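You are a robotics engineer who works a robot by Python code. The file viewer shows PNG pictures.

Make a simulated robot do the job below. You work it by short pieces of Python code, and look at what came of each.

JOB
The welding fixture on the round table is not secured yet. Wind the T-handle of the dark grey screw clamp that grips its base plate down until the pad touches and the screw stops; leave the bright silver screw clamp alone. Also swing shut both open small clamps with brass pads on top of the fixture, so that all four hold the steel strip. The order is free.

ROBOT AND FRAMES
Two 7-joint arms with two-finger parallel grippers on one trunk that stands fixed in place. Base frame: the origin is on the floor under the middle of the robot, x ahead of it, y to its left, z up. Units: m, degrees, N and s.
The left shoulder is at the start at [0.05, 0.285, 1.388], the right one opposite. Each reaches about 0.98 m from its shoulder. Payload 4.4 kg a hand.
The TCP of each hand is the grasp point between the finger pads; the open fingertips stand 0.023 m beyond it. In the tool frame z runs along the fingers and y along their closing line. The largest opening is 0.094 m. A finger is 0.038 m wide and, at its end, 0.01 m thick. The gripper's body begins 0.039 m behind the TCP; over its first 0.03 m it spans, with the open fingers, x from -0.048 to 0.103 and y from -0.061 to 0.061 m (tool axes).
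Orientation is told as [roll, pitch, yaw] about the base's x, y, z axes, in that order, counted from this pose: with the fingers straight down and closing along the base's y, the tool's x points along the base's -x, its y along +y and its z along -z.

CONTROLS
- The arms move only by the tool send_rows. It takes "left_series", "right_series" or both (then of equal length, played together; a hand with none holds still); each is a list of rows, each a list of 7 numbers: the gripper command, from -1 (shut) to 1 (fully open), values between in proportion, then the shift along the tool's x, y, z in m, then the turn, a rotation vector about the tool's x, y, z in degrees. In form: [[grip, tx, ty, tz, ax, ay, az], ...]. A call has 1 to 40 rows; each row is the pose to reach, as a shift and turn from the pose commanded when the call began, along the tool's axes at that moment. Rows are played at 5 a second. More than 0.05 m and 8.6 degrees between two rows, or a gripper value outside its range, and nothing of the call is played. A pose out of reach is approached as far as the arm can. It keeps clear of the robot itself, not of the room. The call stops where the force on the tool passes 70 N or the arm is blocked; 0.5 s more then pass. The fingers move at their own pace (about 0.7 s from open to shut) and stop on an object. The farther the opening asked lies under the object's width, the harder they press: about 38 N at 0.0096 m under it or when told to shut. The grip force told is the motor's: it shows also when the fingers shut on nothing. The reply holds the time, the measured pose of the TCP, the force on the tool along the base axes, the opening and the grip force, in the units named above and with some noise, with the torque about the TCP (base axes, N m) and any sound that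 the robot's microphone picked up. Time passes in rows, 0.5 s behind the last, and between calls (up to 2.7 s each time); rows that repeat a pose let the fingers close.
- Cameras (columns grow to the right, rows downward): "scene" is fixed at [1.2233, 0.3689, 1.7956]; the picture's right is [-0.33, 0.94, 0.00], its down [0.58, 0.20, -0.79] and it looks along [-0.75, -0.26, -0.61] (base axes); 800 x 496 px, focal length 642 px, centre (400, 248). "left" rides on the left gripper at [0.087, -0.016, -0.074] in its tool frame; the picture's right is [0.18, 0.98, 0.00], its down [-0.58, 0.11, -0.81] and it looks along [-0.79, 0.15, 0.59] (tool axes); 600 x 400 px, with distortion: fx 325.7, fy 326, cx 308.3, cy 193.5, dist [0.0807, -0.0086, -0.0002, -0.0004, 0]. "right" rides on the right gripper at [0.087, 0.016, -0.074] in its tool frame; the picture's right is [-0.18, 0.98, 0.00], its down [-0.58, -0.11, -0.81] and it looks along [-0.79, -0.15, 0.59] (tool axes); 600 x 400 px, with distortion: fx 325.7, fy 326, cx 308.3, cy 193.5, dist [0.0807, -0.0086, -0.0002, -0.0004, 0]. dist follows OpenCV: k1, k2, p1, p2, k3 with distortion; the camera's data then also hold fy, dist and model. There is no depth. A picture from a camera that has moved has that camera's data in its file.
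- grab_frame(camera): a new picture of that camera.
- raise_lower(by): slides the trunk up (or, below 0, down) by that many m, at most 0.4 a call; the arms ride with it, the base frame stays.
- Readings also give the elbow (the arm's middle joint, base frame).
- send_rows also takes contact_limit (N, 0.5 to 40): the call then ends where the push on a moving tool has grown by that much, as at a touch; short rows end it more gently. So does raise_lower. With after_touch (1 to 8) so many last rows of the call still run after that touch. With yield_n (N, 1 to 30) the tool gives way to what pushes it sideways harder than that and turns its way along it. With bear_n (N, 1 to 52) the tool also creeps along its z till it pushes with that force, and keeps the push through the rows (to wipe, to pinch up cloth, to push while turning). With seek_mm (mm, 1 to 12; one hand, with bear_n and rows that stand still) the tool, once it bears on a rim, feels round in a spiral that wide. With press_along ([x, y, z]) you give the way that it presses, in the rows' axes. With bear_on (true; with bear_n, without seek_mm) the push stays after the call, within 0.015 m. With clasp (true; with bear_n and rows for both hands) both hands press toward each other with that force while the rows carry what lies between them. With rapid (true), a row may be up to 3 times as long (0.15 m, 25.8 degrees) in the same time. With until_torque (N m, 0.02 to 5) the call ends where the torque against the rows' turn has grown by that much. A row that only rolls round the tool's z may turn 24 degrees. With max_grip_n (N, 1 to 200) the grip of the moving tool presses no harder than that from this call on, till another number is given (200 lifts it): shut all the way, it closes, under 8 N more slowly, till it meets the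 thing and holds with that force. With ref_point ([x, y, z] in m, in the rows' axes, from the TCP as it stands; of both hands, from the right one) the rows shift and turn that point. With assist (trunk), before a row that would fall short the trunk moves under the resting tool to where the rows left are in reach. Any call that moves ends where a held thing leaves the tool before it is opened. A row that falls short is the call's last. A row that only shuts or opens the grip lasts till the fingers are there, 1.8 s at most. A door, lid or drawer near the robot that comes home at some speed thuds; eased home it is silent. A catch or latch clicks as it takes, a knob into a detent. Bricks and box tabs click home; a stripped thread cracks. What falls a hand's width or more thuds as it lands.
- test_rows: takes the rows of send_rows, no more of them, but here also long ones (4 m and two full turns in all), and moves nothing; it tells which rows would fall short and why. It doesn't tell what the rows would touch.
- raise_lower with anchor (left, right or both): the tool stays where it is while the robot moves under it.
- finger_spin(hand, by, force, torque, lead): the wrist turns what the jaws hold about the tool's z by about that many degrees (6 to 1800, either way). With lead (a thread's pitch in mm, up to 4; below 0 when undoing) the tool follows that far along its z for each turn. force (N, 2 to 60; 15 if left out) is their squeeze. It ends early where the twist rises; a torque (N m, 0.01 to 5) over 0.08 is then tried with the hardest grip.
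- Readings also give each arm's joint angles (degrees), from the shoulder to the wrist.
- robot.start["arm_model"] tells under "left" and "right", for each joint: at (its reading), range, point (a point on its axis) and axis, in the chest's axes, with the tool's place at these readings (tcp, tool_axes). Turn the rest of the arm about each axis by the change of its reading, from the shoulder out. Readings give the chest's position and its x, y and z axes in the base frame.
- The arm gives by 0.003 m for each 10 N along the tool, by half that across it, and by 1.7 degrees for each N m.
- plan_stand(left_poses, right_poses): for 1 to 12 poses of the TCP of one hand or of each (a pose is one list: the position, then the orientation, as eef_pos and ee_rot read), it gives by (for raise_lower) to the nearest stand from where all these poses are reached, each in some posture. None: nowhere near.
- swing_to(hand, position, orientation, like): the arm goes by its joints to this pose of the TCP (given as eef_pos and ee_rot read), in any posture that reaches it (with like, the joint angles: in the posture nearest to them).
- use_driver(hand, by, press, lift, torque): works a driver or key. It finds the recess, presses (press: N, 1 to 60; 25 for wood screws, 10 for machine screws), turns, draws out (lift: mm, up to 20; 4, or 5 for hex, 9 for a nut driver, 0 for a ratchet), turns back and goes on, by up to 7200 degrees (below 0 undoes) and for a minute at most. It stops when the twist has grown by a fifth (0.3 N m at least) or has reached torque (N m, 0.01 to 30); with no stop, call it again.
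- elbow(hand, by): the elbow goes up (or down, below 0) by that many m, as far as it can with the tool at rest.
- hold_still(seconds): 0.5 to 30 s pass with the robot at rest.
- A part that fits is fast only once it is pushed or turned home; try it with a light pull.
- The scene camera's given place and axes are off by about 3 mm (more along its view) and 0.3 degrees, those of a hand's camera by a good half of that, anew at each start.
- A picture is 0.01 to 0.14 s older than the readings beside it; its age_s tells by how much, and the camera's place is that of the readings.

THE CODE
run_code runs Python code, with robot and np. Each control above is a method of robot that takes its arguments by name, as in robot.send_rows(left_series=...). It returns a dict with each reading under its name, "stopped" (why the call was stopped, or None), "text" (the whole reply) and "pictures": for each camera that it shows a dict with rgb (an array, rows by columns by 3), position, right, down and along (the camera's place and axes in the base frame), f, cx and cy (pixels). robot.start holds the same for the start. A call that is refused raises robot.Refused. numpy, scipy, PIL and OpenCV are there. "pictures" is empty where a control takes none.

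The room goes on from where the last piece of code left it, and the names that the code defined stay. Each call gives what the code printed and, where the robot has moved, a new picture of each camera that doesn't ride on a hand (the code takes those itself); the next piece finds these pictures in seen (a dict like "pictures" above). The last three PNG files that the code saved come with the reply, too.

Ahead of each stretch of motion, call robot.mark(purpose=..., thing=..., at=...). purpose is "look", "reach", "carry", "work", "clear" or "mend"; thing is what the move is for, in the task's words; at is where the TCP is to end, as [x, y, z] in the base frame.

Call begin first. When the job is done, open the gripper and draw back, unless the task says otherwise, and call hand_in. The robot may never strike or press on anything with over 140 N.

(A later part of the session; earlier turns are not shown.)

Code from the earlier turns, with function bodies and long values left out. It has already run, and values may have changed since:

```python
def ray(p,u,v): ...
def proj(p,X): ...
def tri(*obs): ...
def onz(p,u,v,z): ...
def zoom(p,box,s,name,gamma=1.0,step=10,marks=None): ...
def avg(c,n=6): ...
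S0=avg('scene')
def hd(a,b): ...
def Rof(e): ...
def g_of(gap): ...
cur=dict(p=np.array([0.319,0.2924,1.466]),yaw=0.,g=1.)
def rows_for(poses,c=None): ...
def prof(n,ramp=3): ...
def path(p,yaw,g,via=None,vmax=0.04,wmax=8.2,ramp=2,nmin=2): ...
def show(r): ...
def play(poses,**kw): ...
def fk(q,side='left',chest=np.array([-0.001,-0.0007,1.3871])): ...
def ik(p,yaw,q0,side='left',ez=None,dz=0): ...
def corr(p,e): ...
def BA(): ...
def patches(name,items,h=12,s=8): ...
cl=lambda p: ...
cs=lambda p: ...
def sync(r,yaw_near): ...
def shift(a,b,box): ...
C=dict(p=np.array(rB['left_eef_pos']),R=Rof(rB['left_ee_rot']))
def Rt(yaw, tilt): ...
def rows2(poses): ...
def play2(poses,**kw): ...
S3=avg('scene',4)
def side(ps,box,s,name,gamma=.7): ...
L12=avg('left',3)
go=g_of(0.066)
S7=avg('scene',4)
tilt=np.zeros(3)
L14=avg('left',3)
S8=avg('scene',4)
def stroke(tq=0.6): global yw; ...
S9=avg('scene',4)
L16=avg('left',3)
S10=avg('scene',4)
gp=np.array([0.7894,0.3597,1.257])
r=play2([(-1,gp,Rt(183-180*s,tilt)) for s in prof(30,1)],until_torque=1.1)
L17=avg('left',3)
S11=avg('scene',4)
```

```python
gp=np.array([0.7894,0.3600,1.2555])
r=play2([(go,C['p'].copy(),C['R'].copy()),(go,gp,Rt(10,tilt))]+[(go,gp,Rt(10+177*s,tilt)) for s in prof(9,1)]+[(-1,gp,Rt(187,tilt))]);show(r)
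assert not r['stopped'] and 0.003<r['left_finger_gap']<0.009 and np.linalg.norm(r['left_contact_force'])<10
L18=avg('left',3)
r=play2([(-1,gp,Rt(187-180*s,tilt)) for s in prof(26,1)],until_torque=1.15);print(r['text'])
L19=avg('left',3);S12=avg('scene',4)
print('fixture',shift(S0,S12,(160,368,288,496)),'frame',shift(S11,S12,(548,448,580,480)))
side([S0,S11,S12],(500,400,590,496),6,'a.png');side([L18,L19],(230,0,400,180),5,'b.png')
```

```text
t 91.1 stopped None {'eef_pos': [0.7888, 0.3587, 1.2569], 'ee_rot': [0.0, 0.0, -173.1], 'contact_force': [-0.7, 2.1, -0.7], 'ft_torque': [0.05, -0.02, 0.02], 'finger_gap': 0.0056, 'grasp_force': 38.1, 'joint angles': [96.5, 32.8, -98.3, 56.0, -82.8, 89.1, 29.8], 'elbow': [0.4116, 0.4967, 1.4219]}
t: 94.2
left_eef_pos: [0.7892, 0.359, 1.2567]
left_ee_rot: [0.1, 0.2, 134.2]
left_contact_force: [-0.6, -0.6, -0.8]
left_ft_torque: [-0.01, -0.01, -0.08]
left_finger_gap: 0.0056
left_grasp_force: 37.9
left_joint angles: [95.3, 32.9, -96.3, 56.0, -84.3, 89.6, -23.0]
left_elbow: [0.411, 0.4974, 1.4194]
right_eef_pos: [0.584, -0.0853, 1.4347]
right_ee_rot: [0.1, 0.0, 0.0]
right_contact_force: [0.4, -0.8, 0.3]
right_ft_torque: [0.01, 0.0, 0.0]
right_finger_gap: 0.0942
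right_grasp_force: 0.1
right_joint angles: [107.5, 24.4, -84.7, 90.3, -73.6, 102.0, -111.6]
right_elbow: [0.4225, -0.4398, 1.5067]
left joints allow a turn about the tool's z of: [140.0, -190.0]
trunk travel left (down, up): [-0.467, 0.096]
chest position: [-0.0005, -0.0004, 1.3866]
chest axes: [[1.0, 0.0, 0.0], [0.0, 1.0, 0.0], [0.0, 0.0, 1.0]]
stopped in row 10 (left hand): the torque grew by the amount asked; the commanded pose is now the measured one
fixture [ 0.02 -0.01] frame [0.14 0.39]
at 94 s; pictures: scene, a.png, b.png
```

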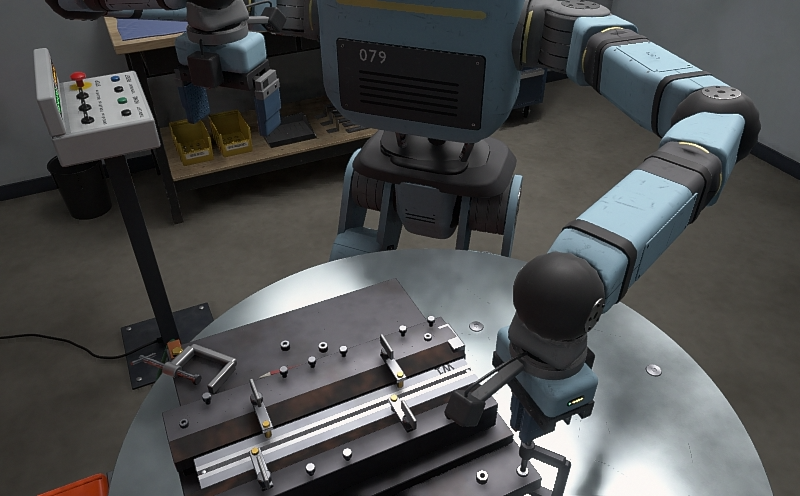

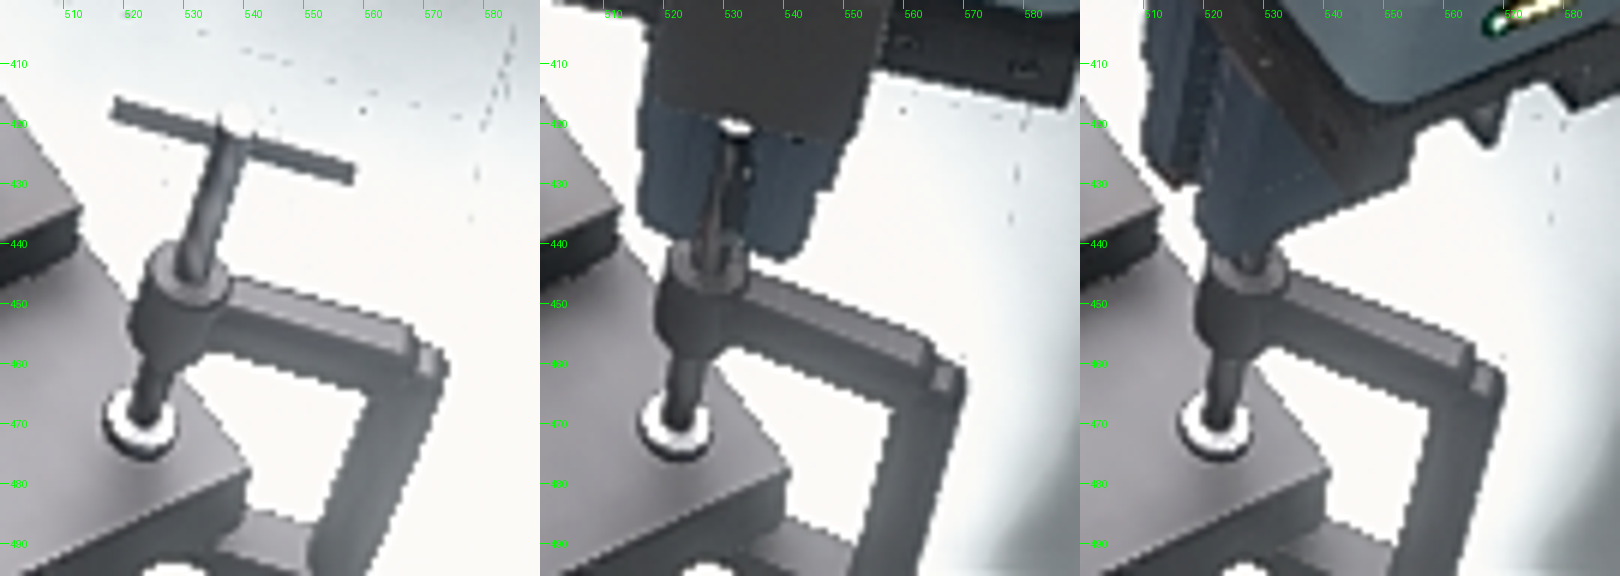

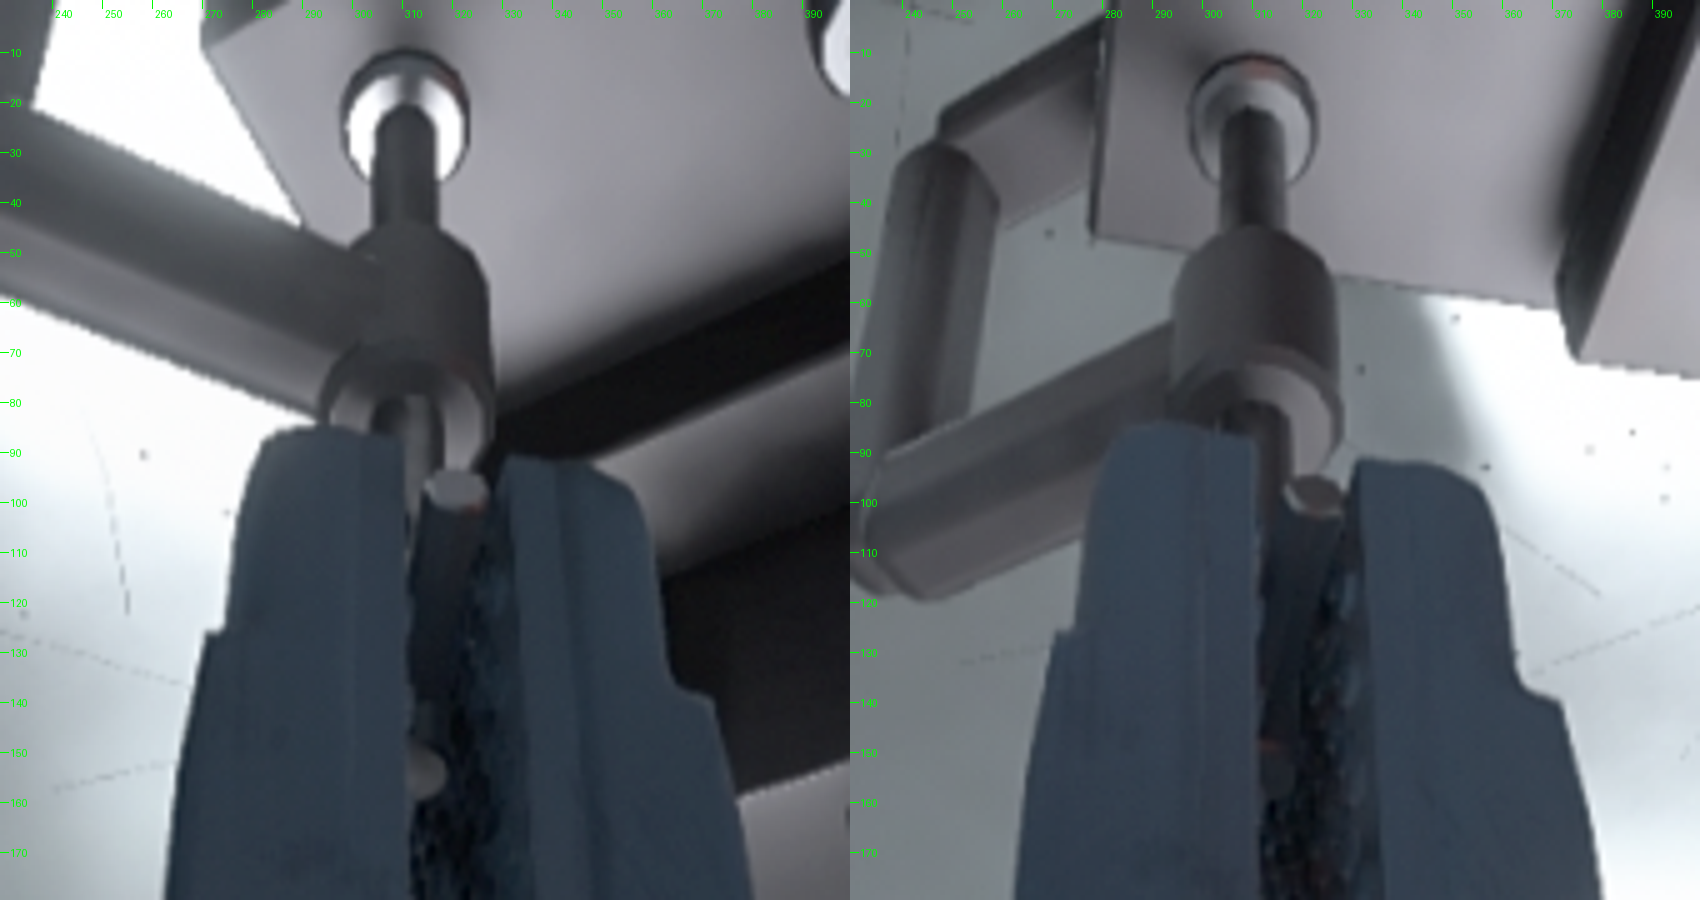

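```python
p0=C['p'].copy();Rc=C['R'].copy();end=p0+[-0.07,0.02,0.13]
robot.mark(purpose='clear',thing='T-handle of the dark grey screw clamp',at=[float(x) for x in end])
cur.update(p=p0,yaw=134.2,g=g_of(0.03))
ps=path(end,134.2,1.0,via=[p0+[0,0,.06],p0+[0,0,.10]],vmax=0.03)
r=play2([(g_of(0.03),p0,Rc)]+[(min(gg,1.),p,Rc) for gg,p,y in ps]);print(r['text'])
L20=avg('left',3);S13=avg('scene',5)
print('fixture',shift(S0,S13,(160,368,288,496)),'silver',shift(S0,S13,(128,336,240,400)),'frame',shift(S12,S13,(548,448,580,480)))
d=np.array([np.cos(np.radians(133)),np.sin(np.radians(133)),0])*.021;b=np.array([0.7875,0.360,1.2455])
zoom(S13,(100,280,620,496),3,'a.png',0.8,50);zoom(S13,(490,390,600,496),8,'b.png',0.8,marks=proj(cs(S13),[b+d,b-d]));zoom(L20,(0,0,600,400),2,'c.png',0.8,50)
```

```text
t: 96.8
left_eef_pos: [0.7175, 0.3771, 1.3876]
left_ee_rot: [0.1, 0.3, 134.1]
left_contact_force: [-0.4, 0.2, 0.2]
left_ft_torque: [0.01, 0.0, 0.01]
left_finger_gap: 0.0938
left_grasp_force: 0.1
left_joint angles: [105.3, 42.1, -92.9, 70.5, -81.6, 100.4, -16.9]
left_elbow: [0.367, 0.5531, 1.4697]
right_eef_pos: [0.584, -0.0852, 1.4346]
right_ee_rot: [0.1, 0.0, 0.0]
right_contact_force: [-1.8, 0.2, -0.6]
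right_ft_torque: [0.0, 0.0, 0.01]
right_finger_gap: 0.0942
right_grasp_force: 0.1
right_joint angles: [107.5, 24.4, -84.7, 90.3, -73.6, 102.1, -111.6]
right_elbow: [0.4225, -0.4398, 1.5067]
left joints allow a turn about the tool's z of: [150.0, -190.0]
trunk travel left (down, up): [-0.467, 0.096]
chest position: [-0.0004, -0.0005, 1.3866]
chest axes: [[1.0, 0.0001, -0.0001], [-0.0001, 1.0, 0.0001], [0.0001, -0.0001, 1.0]]
fixture [ 0.02 -0.  ] silver [0.05 0.05] frame [-0.06  0.09]
at 97 s; pictures: scene, a.png, b.png, c.png
```

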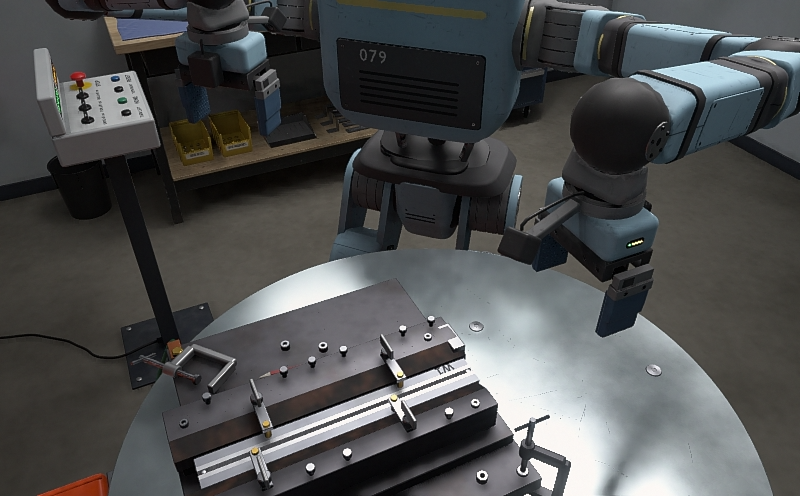

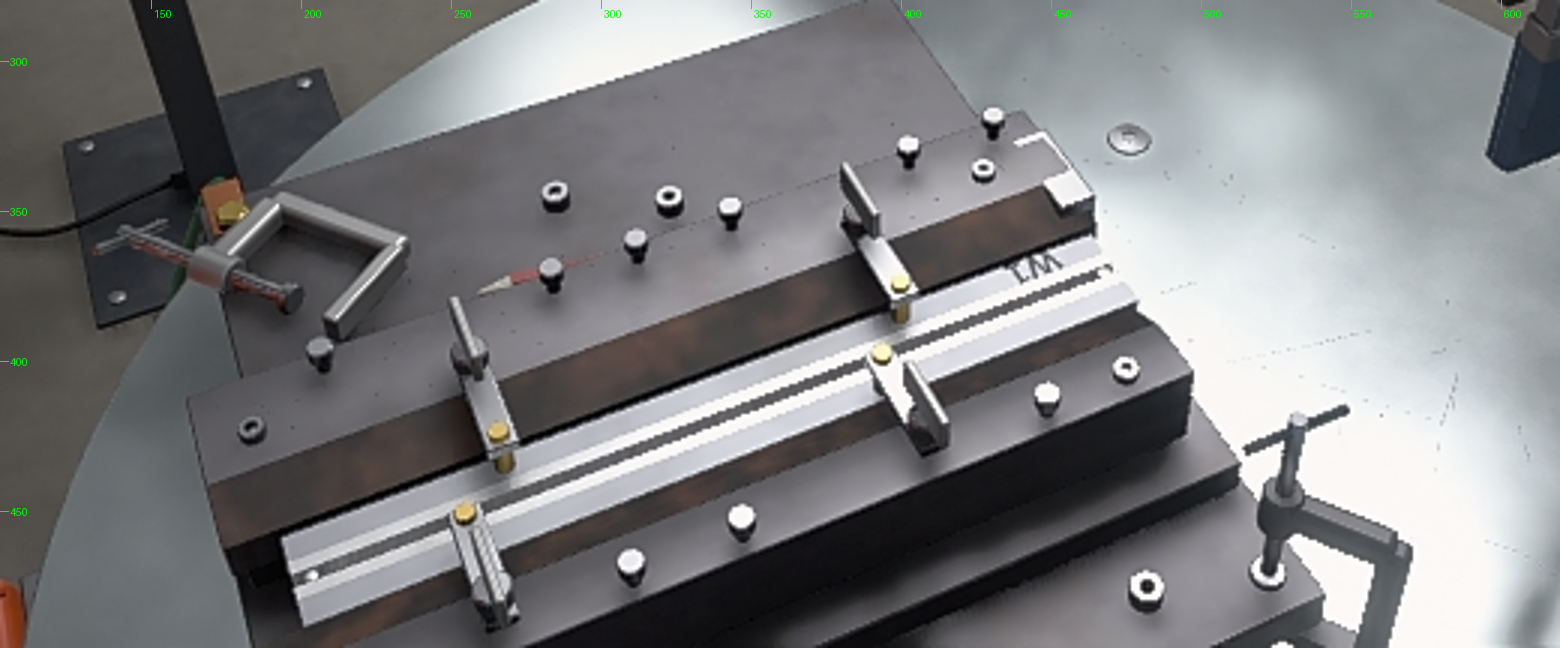

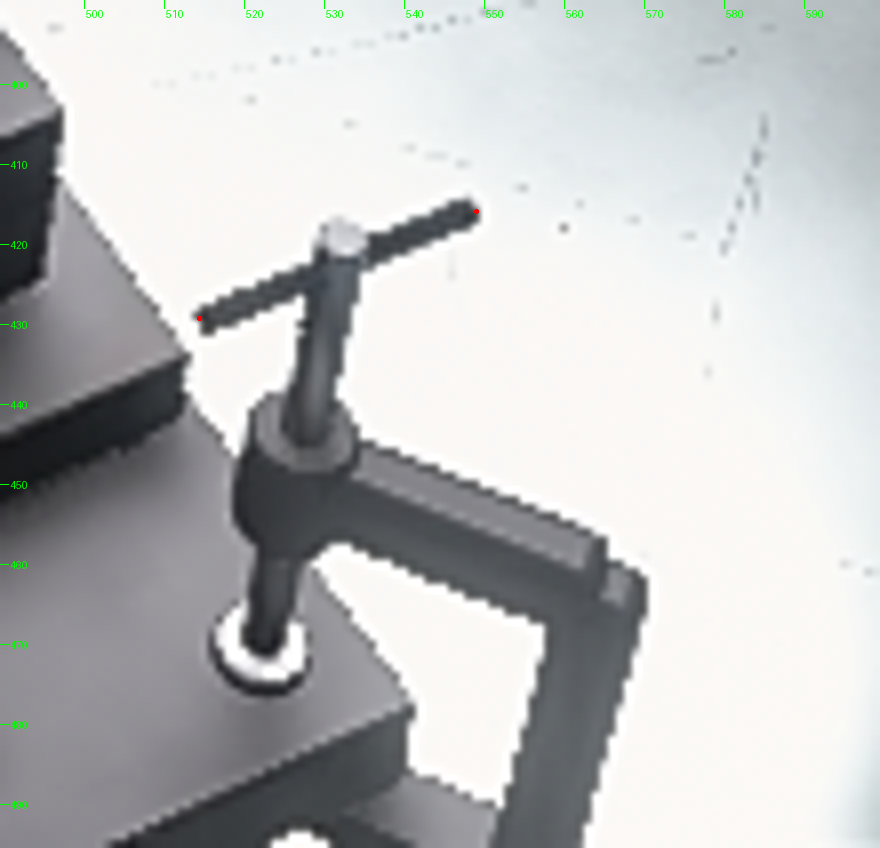

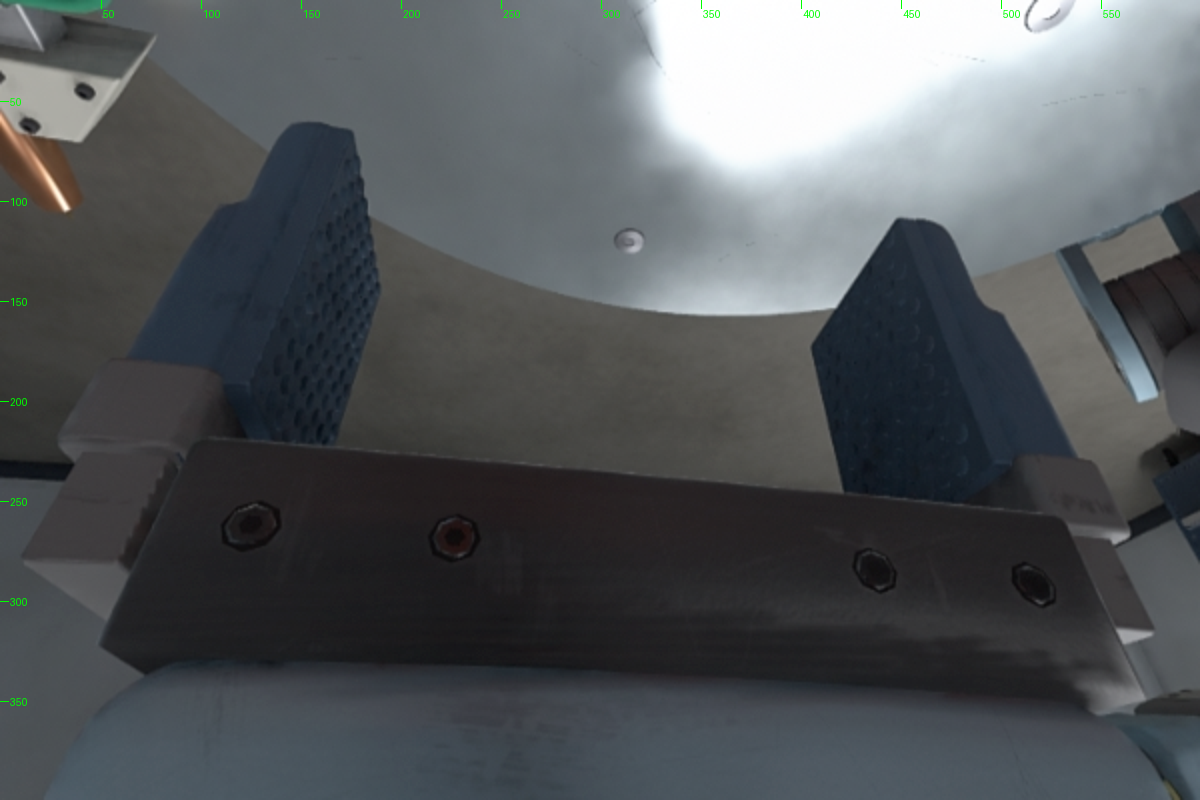

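Request:
hand_in()

```text
Handed in.
```

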